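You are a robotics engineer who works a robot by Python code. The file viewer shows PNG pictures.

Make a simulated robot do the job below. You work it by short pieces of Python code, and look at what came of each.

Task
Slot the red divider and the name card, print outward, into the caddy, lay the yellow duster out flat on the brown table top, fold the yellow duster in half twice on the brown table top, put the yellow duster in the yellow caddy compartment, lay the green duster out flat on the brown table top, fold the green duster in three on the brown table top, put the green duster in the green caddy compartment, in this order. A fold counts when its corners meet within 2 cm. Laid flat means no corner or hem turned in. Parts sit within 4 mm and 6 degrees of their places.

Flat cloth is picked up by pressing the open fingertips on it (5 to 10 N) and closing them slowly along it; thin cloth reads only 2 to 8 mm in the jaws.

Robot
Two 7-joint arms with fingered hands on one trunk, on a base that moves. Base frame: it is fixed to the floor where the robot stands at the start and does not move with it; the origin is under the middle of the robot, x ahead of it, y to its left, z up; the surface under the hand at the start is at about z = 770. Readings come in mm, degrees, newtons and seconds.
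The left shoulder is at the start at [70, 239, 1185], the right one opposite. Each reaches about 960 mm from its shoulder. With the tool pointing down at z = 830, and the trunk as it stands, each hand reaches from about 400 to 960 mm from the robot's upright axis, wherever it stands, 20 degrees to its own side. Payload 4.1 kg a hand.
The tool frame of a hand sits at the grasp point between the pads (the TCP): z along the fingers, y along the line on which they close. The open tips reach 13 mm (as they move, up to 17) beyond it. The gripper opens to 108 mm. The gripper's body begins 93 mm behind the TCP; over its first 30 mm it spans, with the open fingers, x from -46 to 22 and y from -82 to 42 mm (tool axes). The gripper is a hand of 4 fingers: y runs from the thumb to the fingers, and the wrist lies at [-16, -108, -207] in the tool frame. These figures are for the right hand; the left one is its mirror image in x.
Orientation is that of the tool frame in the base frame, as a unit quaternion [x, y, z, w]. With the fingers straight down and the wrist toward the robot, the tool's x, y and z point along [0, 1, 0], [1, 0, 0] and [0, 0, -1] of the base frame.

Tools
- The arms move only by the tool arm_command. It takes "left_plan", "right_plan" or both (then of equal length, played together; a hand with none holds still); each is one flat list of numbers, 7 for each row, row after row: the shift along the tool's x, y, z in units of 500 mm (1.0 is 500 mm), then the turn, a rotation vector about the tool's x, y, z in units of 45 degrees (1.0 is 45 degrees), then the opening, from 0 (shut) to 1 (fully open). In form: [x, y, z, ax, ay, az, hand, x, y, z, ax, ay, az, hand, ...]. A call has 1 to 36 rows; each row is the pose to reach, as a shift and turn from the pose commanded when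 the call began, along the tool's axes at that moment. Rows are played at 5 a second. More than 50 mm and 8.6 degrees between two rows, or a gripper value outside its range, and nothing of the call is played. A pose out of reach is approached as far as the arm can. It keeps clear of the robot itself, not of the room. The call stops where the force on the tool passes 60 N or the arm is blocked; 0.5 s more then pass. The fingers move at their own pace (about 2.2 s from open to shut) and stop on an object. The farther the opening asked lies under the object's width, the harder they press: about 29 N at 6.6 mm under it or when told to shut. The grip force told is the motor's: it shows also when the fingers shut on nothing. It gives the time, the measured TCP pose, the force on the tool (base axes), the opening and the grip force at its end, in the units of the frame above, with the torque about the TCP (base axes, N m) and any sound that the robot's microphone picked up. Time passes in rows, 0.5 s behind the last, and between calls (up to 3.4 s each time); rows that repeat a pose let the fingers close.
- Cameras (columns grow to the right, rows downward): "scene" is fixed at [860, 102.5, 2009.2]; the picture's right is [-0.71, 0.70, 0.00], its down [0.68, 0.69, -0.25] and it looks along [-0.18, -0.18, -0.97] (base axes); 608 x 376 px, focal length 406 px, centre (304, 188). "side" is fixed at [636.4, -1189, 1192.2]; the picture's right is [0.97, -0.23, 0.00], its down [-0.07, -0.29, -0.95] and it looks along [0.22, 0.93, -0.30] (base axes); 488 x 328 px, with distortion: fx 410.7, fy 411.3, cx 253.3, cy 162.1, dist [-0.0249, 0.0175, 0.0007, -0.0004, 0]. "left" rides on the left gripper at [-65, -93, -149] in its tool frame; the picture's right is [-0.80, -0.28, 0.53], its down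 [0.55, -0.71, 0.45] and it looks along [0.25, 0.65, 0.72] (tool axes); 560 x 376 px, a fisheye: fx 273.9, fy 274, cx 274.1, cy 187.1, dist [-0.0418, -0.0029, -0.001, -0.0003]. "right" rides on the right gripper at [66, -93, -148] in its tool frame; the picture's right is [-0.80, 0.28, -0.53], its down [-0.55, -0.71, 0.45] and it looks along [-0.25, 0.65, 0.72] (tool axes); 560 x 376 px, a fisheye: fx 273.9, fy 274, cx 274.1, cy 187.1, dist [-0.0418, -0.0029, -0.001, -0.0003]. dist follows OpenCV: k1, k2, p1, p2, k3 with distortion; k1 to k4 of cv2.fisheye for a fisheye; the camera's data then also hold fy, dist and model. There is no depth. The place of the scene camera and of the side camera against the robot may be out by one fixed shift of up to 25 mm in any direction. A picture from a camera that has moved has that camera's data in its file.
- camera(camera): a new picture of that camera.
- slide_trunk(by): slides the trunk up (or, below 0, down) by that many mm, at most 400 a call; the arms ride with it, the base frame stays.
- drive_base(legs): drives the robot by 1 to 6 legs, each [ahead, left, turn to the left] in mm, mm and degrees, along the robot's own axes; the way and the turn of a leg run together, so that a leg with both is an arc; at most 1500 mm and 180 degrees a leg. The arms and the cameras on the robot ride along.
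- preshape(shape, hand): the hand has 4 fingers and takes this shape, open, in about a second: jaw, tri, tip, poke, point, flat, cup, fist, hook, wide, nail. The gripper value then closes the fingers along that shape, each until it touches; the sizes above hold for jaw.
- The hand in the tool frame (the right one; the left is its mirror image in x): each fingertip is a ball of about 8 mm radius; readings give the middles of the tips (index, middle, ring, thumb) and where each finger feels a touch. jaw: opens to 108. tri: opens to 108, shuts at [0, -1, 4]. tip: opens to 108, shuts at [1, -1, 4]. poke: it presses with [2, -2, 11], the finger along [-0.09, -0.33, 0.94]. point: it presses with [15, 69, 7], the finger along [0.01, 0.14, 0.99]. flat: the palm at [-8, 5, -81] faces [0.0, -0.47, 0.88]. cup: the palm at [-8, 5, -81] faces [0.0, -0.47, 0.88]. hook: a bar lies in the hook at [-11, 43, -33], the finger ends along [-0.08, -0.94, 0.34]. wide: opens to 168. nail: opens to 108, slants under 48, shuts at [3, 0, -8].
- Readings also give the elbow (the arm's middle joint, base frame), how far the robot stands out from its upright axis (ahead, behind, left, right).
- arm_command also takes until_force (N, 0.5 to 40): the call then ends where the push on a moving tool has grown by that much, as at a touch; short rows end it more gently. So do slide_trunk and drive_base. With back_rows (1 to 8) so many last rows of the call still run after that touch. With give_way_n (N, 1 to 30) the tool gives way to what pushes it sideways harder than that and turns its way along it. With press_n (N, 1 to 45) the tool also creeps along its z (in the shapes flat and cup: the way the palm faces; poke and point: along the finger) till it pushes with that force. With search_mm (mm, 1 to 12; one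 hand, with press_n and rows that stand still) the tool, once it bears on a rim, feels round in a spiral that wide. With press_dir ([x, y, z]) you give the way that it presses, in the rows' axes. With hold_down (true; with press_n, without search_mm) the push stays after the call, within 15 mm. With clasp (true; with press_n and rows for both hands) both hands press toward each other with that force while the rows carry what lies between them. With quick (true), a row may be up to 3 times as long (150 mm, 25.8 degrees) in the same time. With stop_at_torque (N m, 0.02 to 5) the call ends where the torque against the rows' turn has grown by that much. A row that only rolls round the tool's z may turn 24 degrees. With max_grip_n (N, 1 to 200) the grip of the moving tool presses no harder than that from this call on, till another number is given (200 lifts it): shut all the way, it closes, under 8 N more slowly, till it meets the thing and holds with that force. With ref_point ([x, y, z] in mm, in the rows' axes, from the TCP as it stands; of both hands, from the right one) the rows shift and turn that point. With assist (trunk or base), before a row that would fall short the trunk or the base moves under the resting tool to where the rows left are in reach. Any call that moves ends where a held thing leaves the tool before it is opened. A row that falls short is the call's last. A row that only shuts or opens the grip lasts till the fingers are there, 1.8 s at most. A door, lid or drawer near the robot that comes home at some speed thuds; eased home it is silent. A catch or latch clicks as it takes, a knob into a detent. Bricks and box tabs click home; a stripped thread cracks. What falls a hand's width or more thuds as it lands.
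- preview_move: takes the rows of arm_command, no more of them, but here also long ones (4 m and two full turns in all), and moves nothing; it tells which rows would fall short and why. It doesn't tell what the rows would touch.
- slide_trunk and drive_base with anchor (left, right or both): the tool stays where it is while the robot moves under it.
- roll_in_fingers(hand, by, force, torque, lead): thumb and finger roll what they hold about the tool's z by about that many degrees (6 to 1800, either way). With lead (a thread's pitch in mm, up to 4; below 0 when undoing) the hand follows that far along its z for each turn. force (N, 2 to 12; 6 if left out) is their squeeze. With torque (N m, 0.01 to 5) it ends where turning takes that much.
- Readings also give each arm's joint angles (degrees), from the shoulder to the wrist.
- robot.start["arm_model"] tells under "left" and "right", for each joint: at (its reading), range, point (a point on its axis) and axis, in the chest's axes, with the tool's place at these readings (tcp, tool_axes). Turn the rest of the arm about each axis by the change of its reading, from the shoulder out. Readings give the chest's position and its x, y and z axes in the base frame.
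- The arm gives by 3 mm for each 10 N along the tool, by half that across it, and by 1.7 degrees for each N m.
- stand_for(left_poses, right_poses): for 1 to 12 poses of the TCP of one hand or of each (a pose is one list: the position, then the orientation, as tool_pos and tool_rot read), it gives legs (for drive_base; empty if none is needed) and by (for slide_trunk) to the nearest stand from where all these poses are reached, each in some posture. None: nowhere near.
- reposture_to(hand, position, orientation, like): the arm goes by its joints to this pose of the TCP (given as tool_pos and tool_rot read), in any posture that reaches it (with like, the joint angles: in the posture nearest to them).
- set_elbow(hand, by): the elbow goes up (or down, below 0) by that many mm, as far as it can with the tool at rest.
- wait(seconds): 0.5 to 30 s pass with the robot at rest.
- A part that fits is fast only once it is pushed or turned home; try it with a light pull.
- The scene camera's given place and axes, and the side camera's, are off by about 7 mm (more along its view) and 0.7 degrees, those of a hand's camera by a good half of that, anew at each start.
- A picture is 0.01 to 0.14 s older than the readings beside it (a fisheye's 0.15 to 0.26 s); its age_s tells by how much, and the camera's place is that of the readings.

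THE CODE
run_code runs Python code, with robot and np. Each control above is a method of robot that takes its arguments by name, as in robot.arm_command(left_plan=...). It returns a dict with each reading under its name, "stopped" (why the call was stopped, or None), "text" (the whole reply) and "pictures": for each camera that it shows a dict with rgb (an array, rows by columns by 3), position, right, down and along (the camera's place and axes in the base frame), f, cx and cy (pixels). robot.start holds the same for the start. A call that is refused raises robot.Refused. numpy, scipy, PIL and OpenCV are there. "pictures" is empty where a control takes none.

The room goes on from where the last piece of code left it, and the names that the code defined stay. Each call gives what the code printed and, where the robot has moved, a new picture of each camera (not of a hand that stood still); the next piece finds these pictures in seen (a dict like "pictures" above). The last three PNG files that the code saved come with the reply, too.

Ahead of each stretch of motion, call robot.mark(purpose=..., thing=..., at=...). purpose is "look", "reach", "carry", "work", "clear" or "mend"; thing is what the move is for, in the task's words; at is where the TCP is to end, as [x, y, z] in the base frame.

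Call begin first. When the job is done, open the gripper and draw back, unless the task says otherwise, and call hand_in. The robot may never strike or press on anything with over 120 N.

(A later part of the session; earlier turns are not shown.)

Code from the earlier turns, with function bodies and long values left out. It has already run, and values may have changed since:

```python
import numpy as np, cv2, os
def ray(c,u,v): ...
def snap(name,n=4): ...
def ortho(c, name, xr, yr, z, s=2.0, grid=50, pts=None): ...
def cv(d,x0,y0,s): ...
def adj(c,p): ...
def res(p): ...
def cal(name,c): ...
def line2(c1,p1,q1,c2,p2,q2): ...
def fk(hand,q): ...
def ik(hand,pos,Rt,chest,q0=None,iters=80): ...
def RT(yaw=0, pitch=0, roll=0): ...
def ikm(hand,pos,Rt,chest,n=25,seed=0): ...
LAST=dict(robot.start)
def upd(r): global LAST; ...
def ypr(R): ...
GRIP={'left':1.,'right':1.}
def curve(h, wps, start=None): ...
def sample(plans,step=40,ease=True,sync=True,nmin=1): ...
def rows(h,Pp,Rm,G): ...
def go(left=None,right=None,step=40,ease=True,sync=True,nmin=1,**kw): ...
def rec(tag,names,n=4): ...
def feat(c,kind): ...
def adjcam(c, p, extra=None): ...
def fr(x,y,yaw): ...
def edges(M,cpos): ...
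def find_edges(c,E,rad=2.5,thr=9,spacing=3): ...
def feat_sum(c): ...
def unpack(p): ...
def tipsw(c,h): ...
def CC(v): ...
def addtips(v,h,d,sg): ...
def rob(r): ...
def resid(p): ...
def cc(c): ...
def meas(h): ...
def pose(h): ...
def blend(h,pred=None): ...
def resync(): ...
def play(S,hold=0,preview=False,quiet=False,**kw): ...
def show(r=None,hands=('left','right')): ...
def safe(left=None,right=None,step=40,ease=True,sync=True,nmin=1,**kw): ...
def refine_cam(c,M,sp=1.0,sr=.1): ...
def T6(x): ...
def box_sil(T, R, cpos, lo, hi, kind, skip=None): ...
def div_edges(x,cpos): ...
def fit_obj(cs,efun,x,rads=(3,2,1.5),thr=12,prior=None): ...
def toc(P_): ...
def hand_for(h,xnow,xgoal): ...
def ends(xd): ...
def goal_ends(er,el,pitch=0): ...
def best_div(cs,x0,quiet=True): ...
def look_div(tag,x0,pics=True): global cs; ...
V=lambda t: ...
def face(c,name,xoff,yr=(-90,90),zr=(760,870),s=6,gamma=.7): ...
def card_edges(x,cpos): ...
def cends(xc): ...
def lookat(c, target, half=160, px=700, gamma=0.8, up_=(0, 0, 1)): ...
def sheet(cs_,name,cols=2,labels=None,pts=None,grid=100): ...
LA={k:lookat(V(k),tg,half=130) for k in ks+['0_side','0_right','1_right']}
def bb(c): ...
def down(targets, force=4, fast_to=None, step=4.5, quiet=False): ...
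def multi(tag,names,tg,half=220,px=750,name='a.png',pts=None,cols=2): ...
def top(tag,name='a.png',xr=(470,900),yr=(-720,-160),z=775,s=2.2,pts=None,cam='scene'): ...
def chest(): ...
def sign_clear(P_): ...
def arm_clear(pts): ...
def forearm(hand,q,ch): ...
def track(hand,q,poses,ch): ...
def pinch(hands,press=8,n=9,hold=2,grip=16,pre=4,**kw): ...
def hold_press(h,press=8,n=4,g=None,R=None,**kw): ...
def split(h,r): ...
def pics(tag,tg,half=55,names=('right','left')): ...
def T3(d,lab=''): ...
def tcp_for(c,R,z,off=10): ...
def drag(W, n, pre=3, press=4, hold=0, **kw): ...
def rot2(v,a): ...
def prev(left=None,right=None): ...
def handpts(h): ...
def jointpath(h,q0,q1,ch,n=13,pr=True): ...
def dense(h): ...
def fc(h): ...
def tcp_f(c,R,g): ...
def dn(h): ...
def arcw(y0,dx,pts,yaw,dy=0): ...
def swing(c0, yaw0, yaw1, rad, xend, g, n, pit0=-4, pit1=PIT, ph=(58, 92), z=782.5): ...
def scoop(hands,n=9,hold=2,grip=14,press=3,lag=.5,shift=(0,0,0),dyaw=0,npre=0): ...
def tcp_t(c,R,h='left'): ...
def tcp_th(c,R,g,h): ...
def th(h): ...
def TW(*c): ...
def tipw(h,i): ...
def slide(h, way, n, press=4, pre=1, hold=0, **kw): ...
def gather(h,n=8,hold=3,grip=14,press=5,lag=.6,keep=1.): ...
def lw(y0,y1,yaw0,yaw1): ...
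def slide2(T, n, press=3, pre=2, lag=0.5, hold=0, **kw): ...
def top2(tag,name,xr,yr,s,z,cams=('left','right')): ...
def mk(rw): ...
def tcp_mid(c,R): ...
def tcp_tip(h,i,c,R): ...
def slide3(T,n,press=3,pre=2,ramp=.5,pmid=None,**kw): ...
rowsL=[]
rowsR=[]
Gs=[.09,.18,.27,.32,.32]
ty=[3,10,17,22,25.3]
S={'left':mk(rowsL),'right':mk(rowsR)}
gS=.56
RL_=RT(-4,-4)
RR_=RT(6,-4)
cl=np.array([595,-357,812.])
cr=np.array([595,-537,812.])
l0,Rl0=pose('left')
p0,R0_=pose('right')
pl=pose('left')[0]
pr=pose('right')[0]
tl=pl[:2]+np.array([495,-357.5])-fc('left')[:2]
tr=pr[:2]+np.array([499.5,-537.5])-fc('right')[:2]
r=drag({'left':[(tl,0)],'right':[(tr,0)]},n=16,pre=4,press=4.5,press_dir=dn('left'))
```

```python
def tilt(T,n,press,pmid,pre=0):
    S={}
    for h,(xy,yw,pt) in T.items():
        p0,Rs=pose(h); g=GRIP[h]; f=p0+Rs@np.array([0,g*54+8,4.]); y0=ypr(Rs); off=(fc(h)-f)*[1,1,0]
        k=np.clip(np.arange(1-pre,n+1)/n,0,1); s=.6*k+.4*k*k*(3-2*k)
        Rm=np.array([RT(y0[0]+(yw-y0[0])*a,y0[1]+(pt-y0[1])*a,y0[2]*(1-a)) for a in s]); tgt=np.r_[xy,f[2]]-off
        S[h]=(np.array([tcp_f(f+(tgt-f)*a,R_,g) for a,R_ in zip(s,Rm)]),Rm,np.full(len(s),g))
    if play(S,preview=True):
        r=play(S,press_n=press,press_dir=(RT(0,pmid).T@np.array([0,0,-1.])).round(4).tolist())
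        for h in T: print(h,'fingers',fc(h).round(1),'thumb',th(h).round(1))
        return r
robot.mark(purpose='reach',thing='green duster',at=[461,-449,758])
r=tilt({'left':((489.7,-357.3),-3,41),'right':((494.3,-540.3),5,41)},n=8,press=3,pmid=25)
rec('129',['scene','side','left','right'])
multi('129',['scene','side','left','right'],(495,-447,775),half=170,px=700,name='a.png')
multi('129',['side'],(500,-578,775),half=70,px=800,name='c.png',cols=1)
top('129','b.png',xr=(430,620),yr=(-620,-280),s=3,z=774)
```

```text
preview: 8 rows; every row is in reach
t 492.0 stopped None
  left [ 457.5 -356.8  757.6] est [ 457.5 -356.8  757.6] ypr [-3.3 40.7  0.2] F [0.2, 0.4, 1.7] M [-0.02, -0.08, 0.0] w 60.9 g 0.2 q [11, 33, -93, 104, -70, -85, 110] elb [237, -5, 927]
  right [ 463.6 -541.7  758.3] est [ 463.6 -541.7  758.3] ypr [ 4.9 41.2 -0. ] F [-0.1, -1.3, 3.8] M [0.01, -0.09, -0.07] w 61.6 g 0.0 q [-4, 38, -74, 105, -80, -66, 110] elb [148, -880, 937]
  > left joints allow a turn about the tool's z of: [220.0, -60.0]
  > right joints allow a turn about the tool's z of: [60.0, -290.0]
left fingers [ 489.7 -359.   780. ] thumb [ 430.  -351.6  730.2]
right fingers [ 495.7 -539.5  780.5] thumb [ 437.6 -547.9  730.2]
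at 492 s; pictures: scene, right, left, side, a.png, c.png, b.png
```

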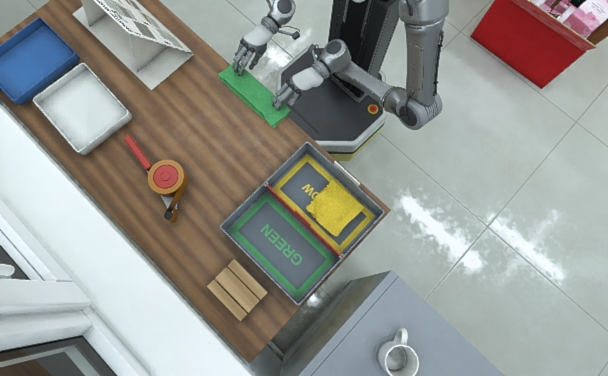

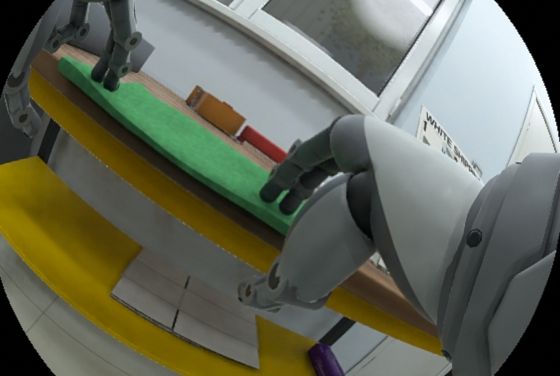

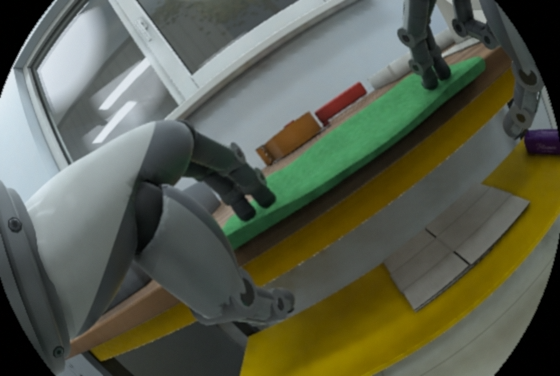

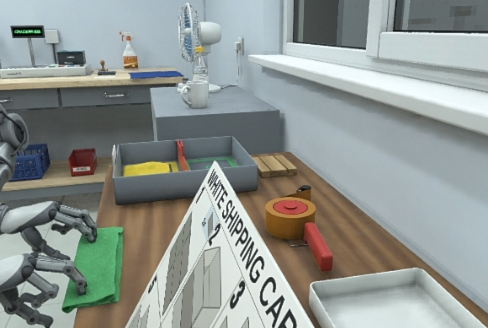

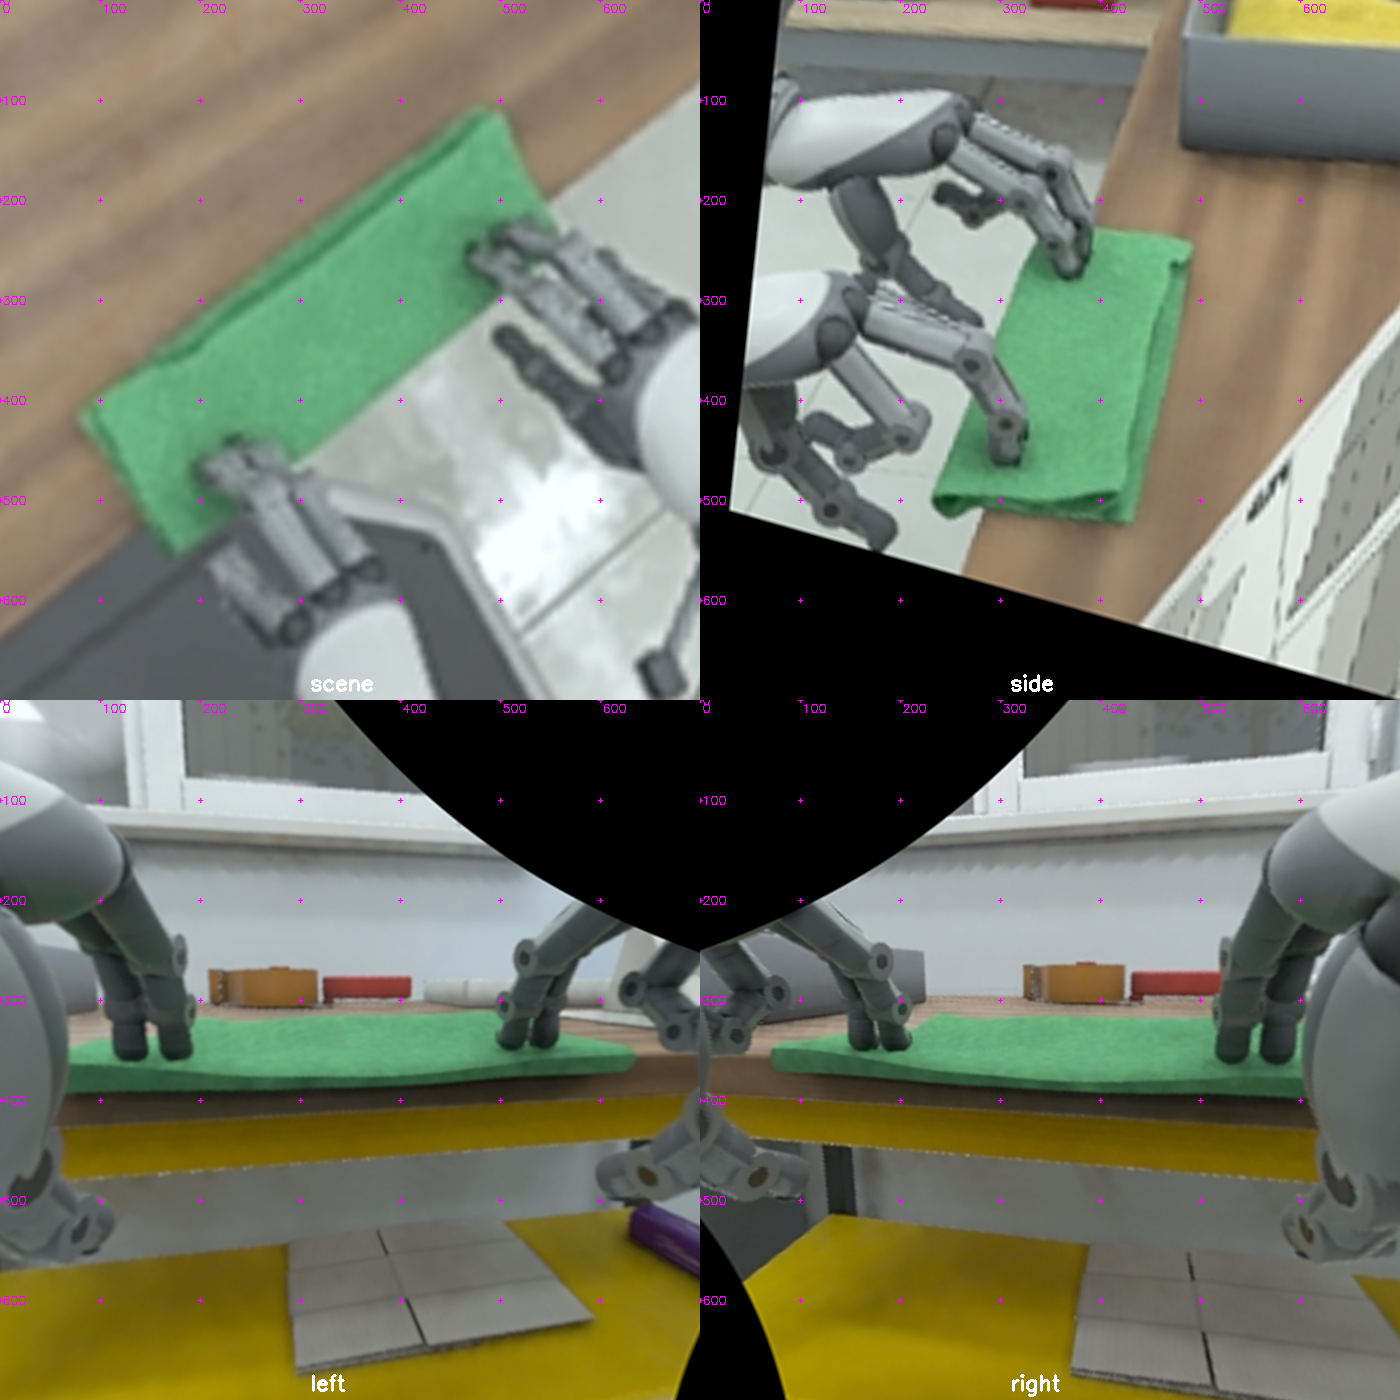

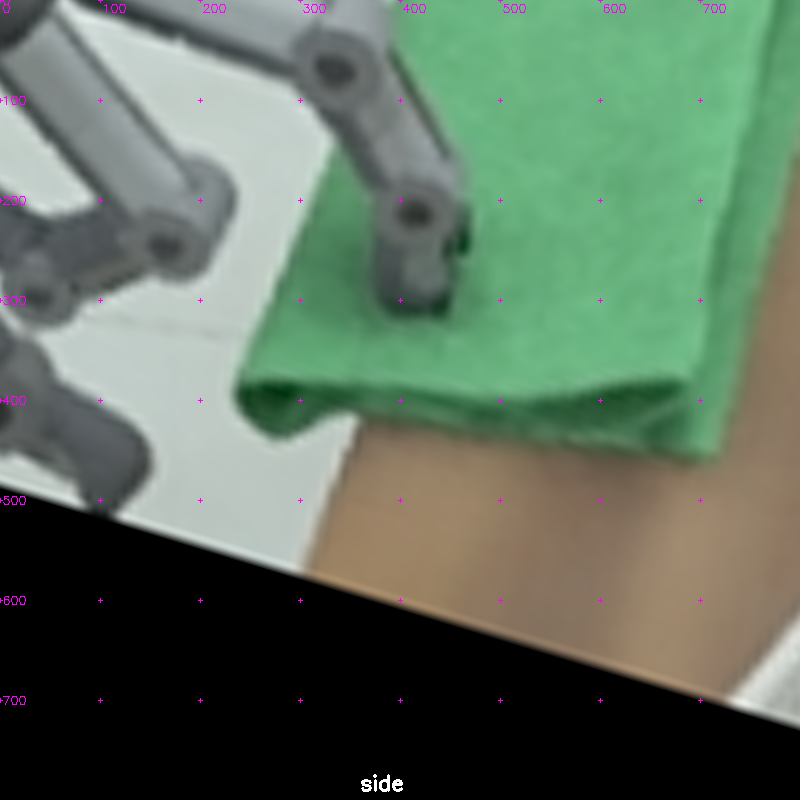

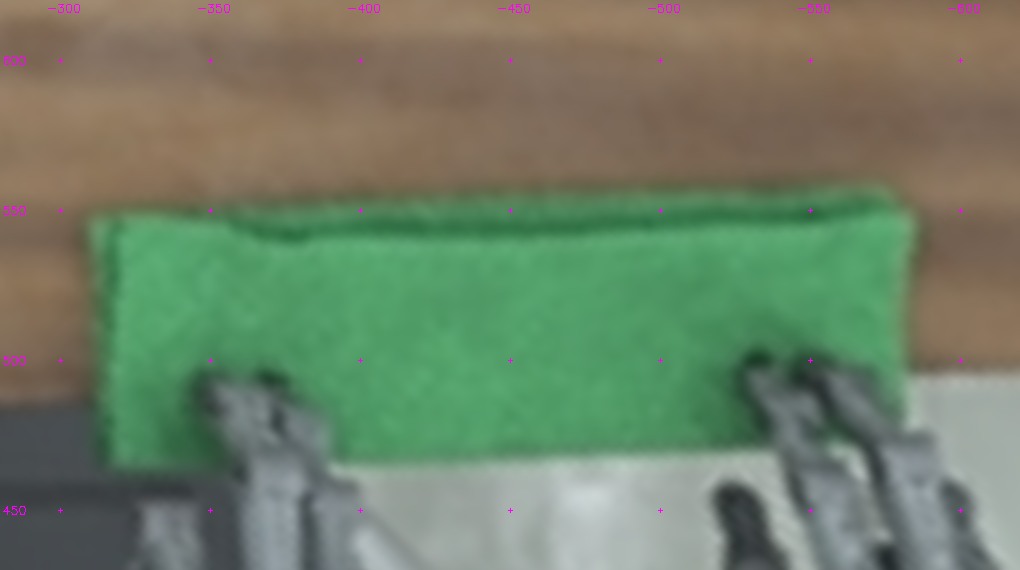

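```python
S={}; n=9; hold=3
for h,dx in(('left',-1.2),('right',-2.5)):
    p0,Rs=pose(h); g0=GRIP[h]; k=np.arange(1,n+hold+1); f0=p0+Rs@np.array([0,g0*54+8,4.]); y0=ypr(Rs)
    G=np.clip(g0*(1-k/n),0,g0); Gl=np.clip(g0*(1-(k-.5)/n),0,g0); u=np.clip(k/5,0,1)
    Rm=np.array([RT(y0[0],y0[1]+(46-y0[1])*a,y0[2]) for a in u])
    S[h]=(np.array([tcp_f(f0+np.array([dx,0,0])*a,R_,g_) for a,R_,g_ in zip(u,Rm,Gl)]),Rm,G)
robot.mark(purpose='reach',thing='green duster',at=[483,-449,777])
if play(S,preview=True):
    r=play(S,press_n=3,press_dir=(RT(0,44).T@np.array([0,0,-1.])).round(4).tolist(),max_grip_n=14)
    print(LAST['left_fingertips'],LAST['right_fingertips'])
    rec('130',['scene','side','left','right'])
    multi('130',['left','right'],(485,-357,775),half=60,px=600,name='b.png')
    multi('130',['left','right','side'],(490,-545,775),half=60,px=600,name='c.png',cols=3)
    top('130','a.png',xr=(430,620),yr=(-620,-280),s=3,z=774)
```

```text
preview: 12 rows; every row is in reach
t 494.9 stopped None
  left [ 479.7 -359.2  778.2] est [ 479.7 -359.2  778.2] ypr [-2.5 45.9 -0.2] F [-1.73, -0.89, 6.04] M [-0.04, -0.09, 0.02] w 1.9 g 14.2 q [12, 33, -91, 102, -72, -86, 110] elb [248, -9, 929]
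  right [ 482.9 -539.6  776.2] est [ 482.9 -539.6  776.2] ypr [ 4.6 46.2  0.4] F [-2.4, -0.38, 6.62] M [0.08, -0.12, 0.01] w 0.0 g 14.1 q [-2, 38, -73, 104, -83, -66, 112] elb [161, -877, 938]
  > left joints allow a turn about the tool's z of: [220.0, -60.0]
  > right joints allow a turn about the tool's z of: [60.0, -290.0]
[[-9.6, 10.1, 4.3], [9.8, 8.8, 4.7], [27.0, -8.7, -65.3], [-1.5, -8.7, 3.1]] [[11.7, 7.9, 6.4], [-9.4, 9.7, 5.3], [-27.3, -8.7, -62.4], [0.2, -13.9, 4.4]]
at 495 s; pictures: scene, right, left, side, b.png, c.png, a.png
```

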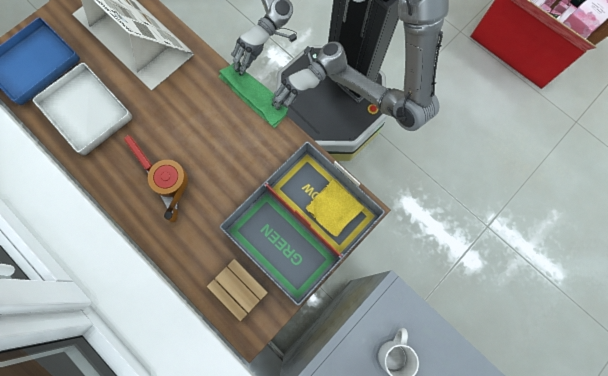

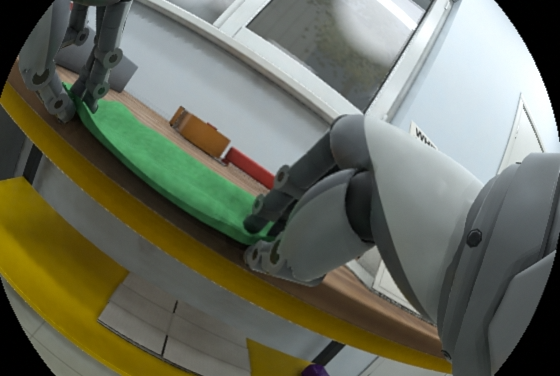

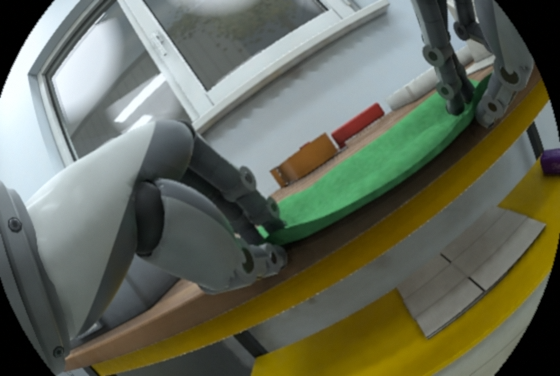

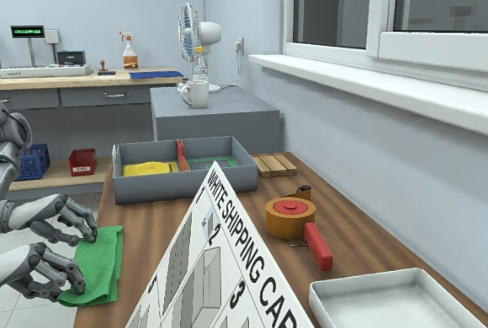

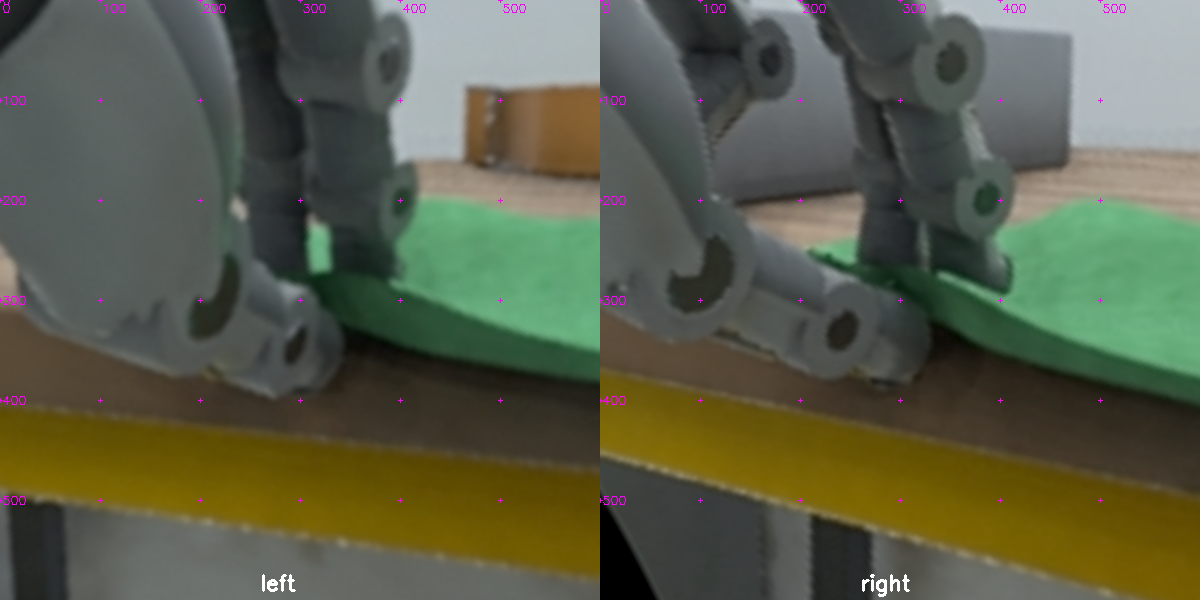

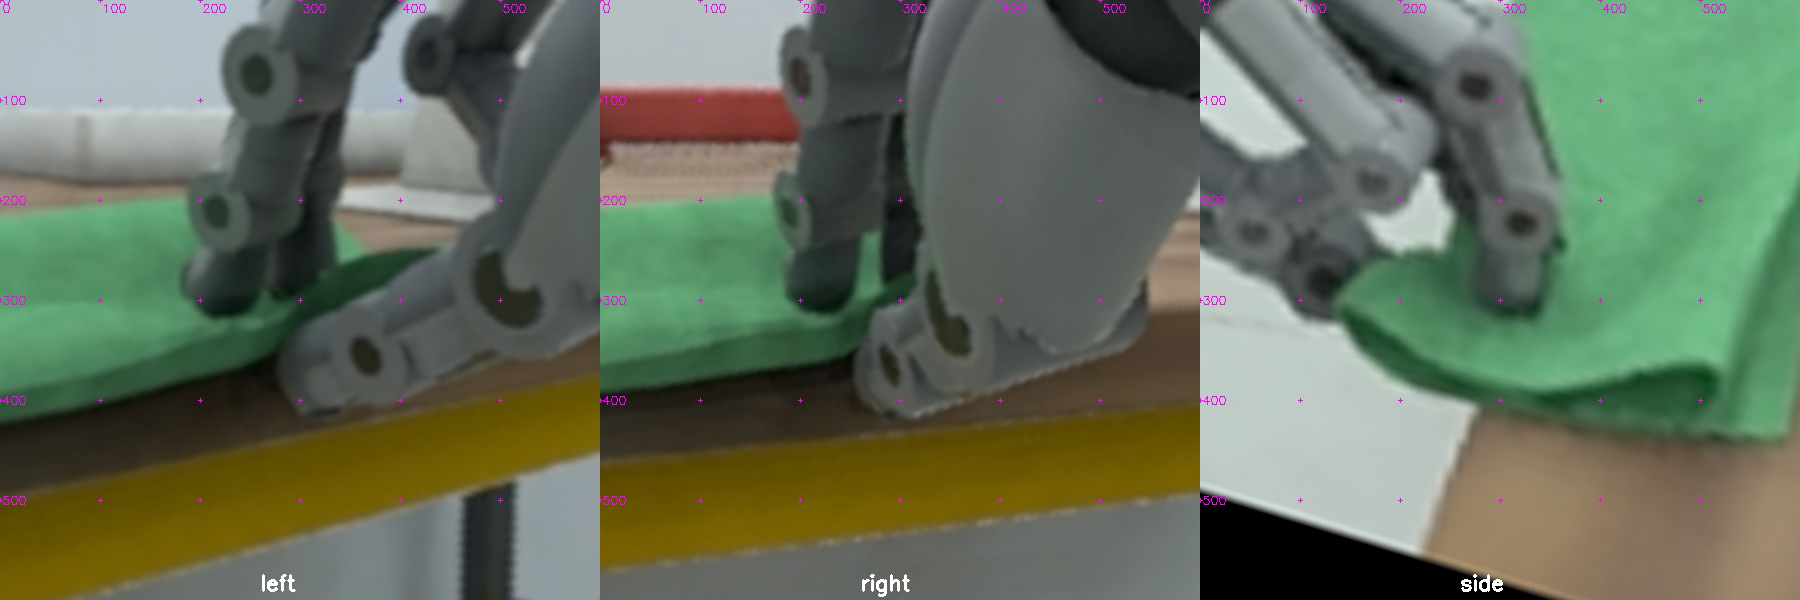

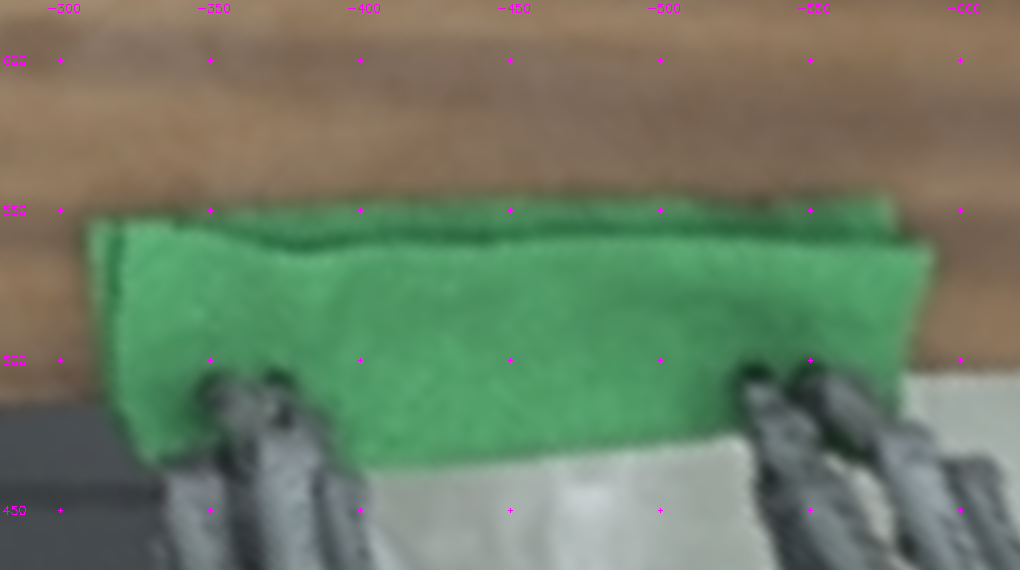

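```python
path=[(0,796,45),(4,822,38),(22,856,28),(80,895,19),(190,930,12),(335,945,8)]
WL=[((479.7+dx,-359.2+.03*dx,z+1),RT(-3,p),0) for dx,z,p in path]; WR=[((483+dx+2*dx/335,-539+.03*dx,z),RT(6,p),0) for dx,z,p in path]
S=sample({'left':WL,'right':WR},27,True,True,1)
ok=play(S,preview=True)
track('right',np.array(LAST['right_joint angles']),[(np.round(w[0]),w[1]) for w in WR],chest())
if ok:
    robot.mark(purpose='carry',thing='green duster',at=[817,-439,945])
    r=play(S)
    print(LAST['left_fingertips'],LAST['right_fingertips'])
    rec('131',['scene','side','left','right'])
    multi('131',['scene','side','left','right'],(820,-439,915),half=170,px=700,name='a.png')
```

```text
preview: 18 rows; every row is in reach
   [ 483. -539.  796.] [-2, 39, -72, 108, -80, -65, 107] err 0 elb [ 160. -885.  941.] sign 281
   [ 487. -539.  822.] [-2, 39, -71, 118, -67, -65, 94] err 0 elb [ 161. -888.  943.] sign 284
   [ 505. -538.  856.] [3, 38, -69, 129, -47, -73, 77] err 0 elb [ 192. -881.  940.] sign 290
   [ 563. -537.  895.] [14, 36, -62, 134, -23, -84, 67] err 0 elb [ 274. -864.  947.] sign 257
   [ 674. -533.  930.] [30, 33, -52, 124, 2, -86, 62] err 0 elb [ 376. -840.  986.] sign 188
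   [ 820. -529.  945.] [45, 29, -48, 98, 18, -76, 55] err 0 elb [ 461. -796. 1042.] sign 133
t 499.0 stopped None
  left [ 815.9 -348.3  941.5] est [ 815.9 -348.3  941.5] ypr [-3.   7.9  0.3] F [0.4, -1.1, 0.2] M [-0.01, -0.04, 0.01] w 1.1 g 14.2 q [49, 31, -55, 100, 17, -78, 65] elb [477, -63, 1060]
  right [ 822.3 -529.   941.1] est [ 822.3 -529.   941.1] ypr [ 5.9  7.3 -0.2] F [0.0, 0.8, -0.1] M [0.02, -0.02, 0.0] w 0.0 g 14.2 q [44, 28, -46, 98, 17, -77, 53] elb [460, -791, 1034]
  > left joints allow a turn about the tool's z of: [160.0, -40.0]
  > right joints allow a turn about the tool's z of: [30.0, -140.0]
[[-9.9, 7.7, 5.2], [9.8, 8.8, 4.7], [27.1, -3.7, -70.3], [-0.7, -8.0, 2.7]] [[11.2, 5.6, 5.5], [-10.4, 4.9, 3.0], [-26.7, -4.2, -70.9], [1.2, -7.9, 3.1]]
at 499 s; pictures: scene, right, left, side, a.png
```

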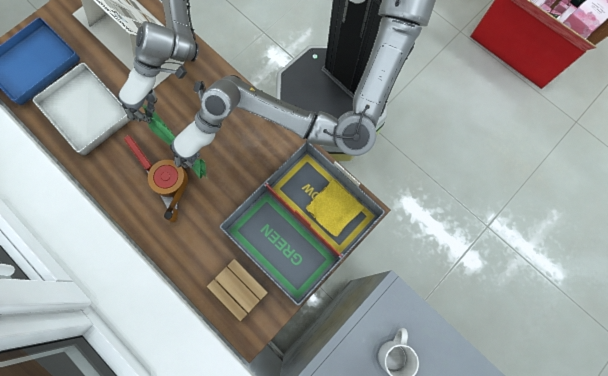

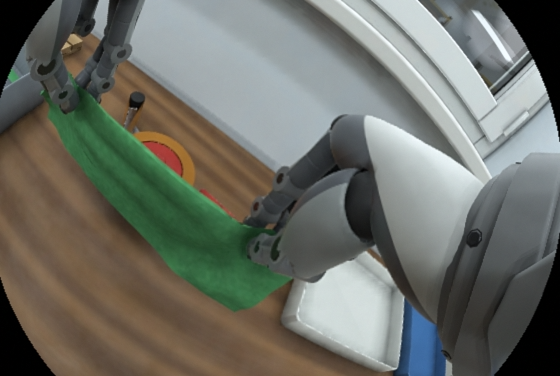

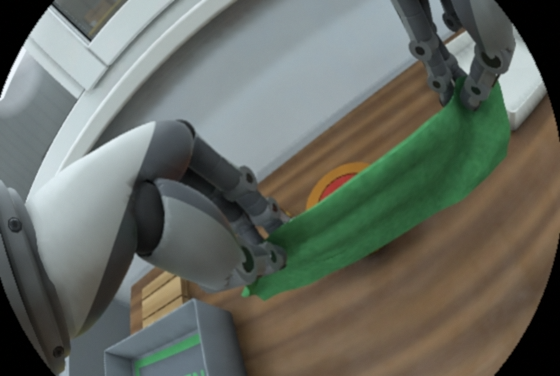

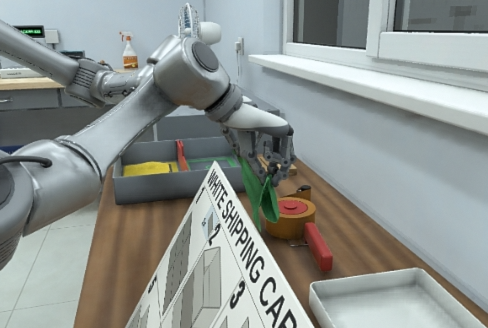

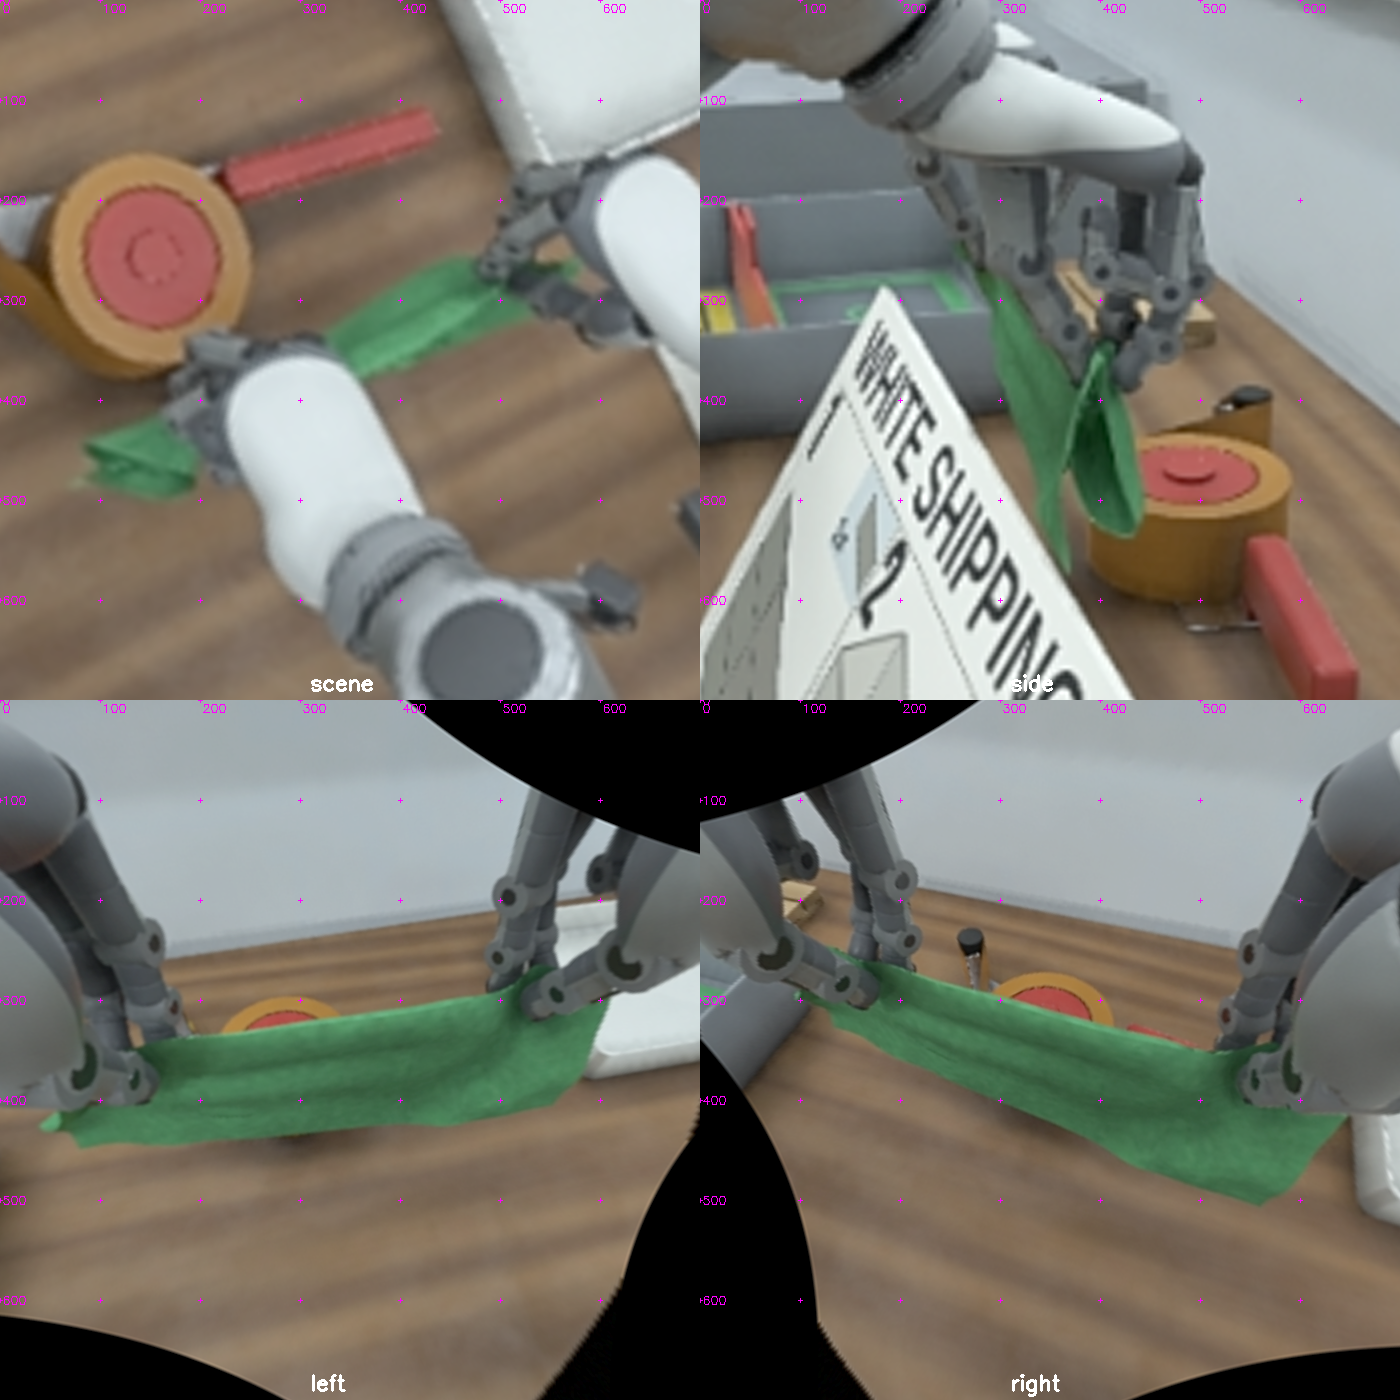

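```python
multi('131',['side','left','right'],(820,-565,905),half=70,px=640,name='a.png',cols=3); LA3={k:LA[k] for k in LA if k.startswith('131')}
multi('131',['scene','left','right'],(815,-315,905),half=70,px=640,name='b.png',cols=3); LA2={k:LA[k] for k in LA if k.startswith('131')}
```

```text
at 499 s; pictures: a.png, b.png
```

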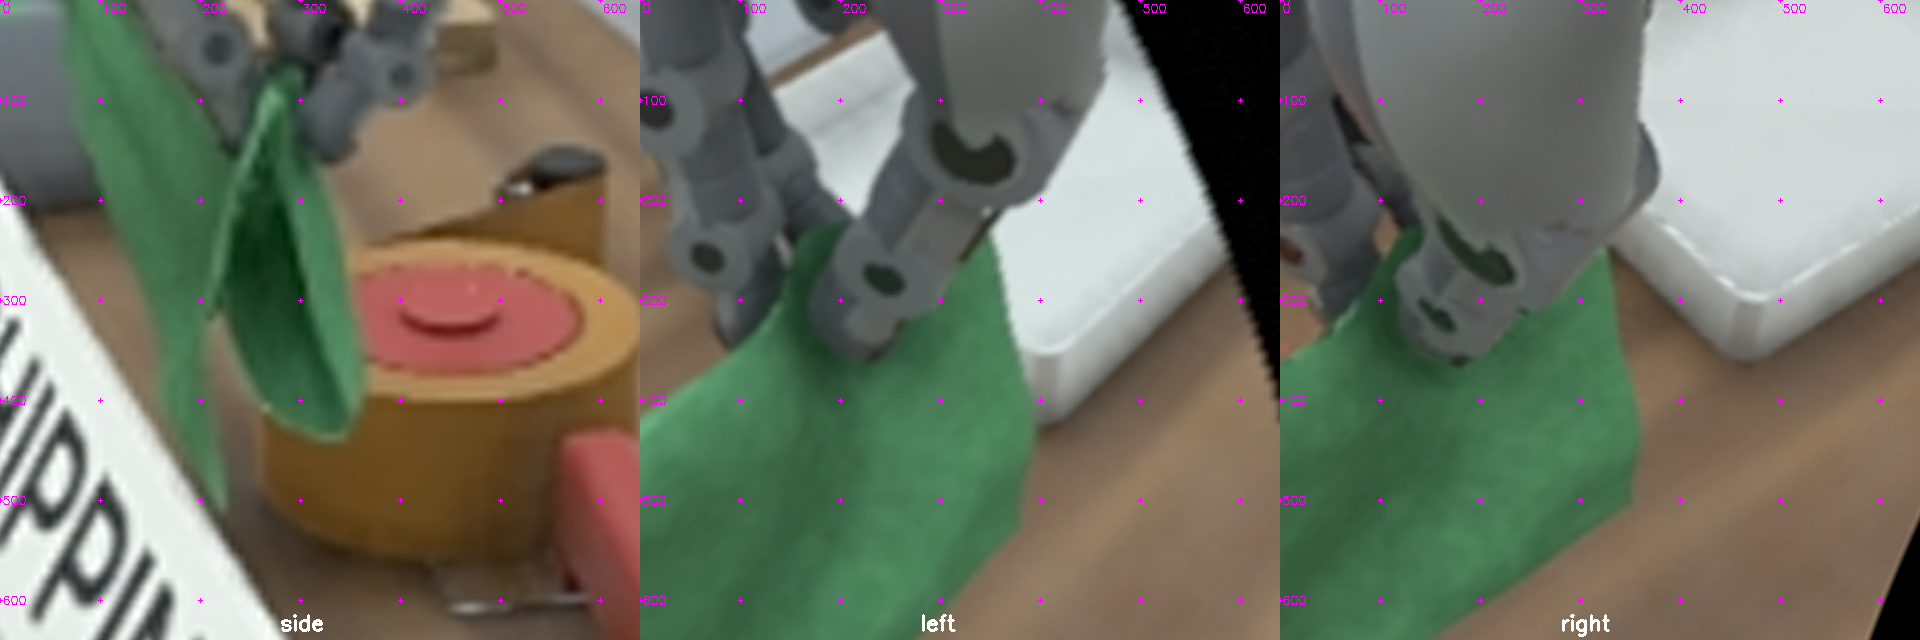

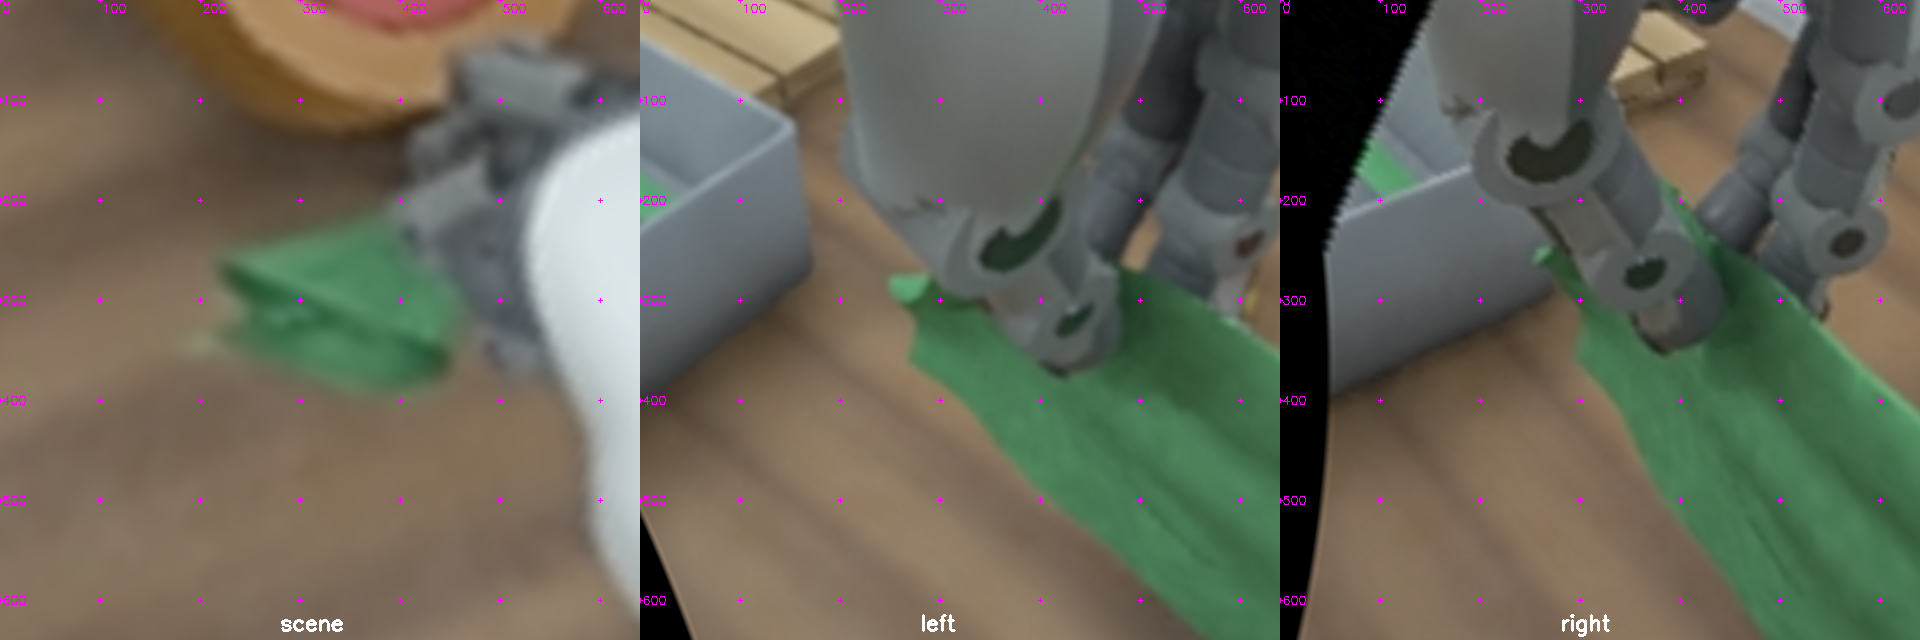

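```python
LA.update(LA3); T3({'131_side':(222,512),'131_left':(380,525),'131_right':(350,505)},'right bottom corner'); T3({'131_left':(380,525),'131_right':(350,505)},'hands only')
for uv in[(275,85),(335,438),(222,512),(210,310)]:
    d=ray(LA['131_side'],*uv); c=LA['131_side']['position']; print(uv,(c+d*(-568-c[1])/d[1]).round(1))
LA.update(LA2); T3({'131_scene':(180,350),'131_left':(268,360),'131_right':(295,360)},'left bottom corner'); T3({'131_scene':(218,265),'131_left':(250,285),'131_right':(254,255)},'left crease corner')
```

```text
right bottom corner [ 798.8 -559.1  857.7] [[0, 0], [-4, -3], [3, 4]]
hands only [ 798.6 -558.8  858.4] [[-4, -3], [3, 4]]
(275, 85) [ 809.3 -568.   961.9]
(335, 438) [ 822.6 -568.   877.2]
(222, 512) [ 796.5 -568.   862.6]
(210, 310) [ 794.5 -568.   912. ]
left bottom corner [ 819.6 -294.2  872.4] [[0, -3], [3, -4], [-6, 4]]
left crease corner [ 822.1 -292.   902.4] [[-5, 62], [16, -22], [36, 7]]
at 499 s; pictures: none, as the robot has not moved
```

```python
robot.mark(purpose='carry',thing='green duster',at=[819,-18.5,941])
r=upd(robot.drive_base(legs=[[0,420,0]])); resync(); show(r); print(LAST['robot x, y, heading'],LAST['left_fingertips'],LAST['right_fingertips'])
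rec('132',['scene','side','left','right'])
multi('132',['scene','side','left','right'],(810,-18,850),half=210,px=700,name='a.png')
top('132','b.png',xr=(680,920),yr=(-220,180),s=2.6,z=845)
```

```text
t 502.6 stopped None
  left [814.7  80.4 939.9] est [814.7  80.4 939.9] ypr [-3.   7.9  0.2] F [-0.8, 0.1, -0.4] M [-0.01, -0.03, 0.03] w 1.1 g 13.8 q [49, 31, -55, 100, 17, -78, 65] elb [477, 368, 1059]
  right [824.7 -98.8 940.2] est [824.7 -98.8 940.2] ypr [ 6.1  7.3 -0.2] F [0.3, 0.6, 0.2] M [0.03, -0.03, 0.08] w 0.0 g 14.3 q [44, 28, -46, 98, 17, -77, 53] elb [459, -362, 1037]
[92.9, 2.1, 0.3] [[-9.9, 7.7, 5.2], [9.8, 8.8, 4.7], [27.1, -3.7, -70.3], [-0.7, -8.0, 2.7]] [[9.4, 4.9, 5.3], [-8.7, 4.0, 3.4], [-26.7, -4.2, -70.9], [0.2, -8.8, 3.5]]
at 503 s; pictures: scene, right, left, side, a.png, b.png
```

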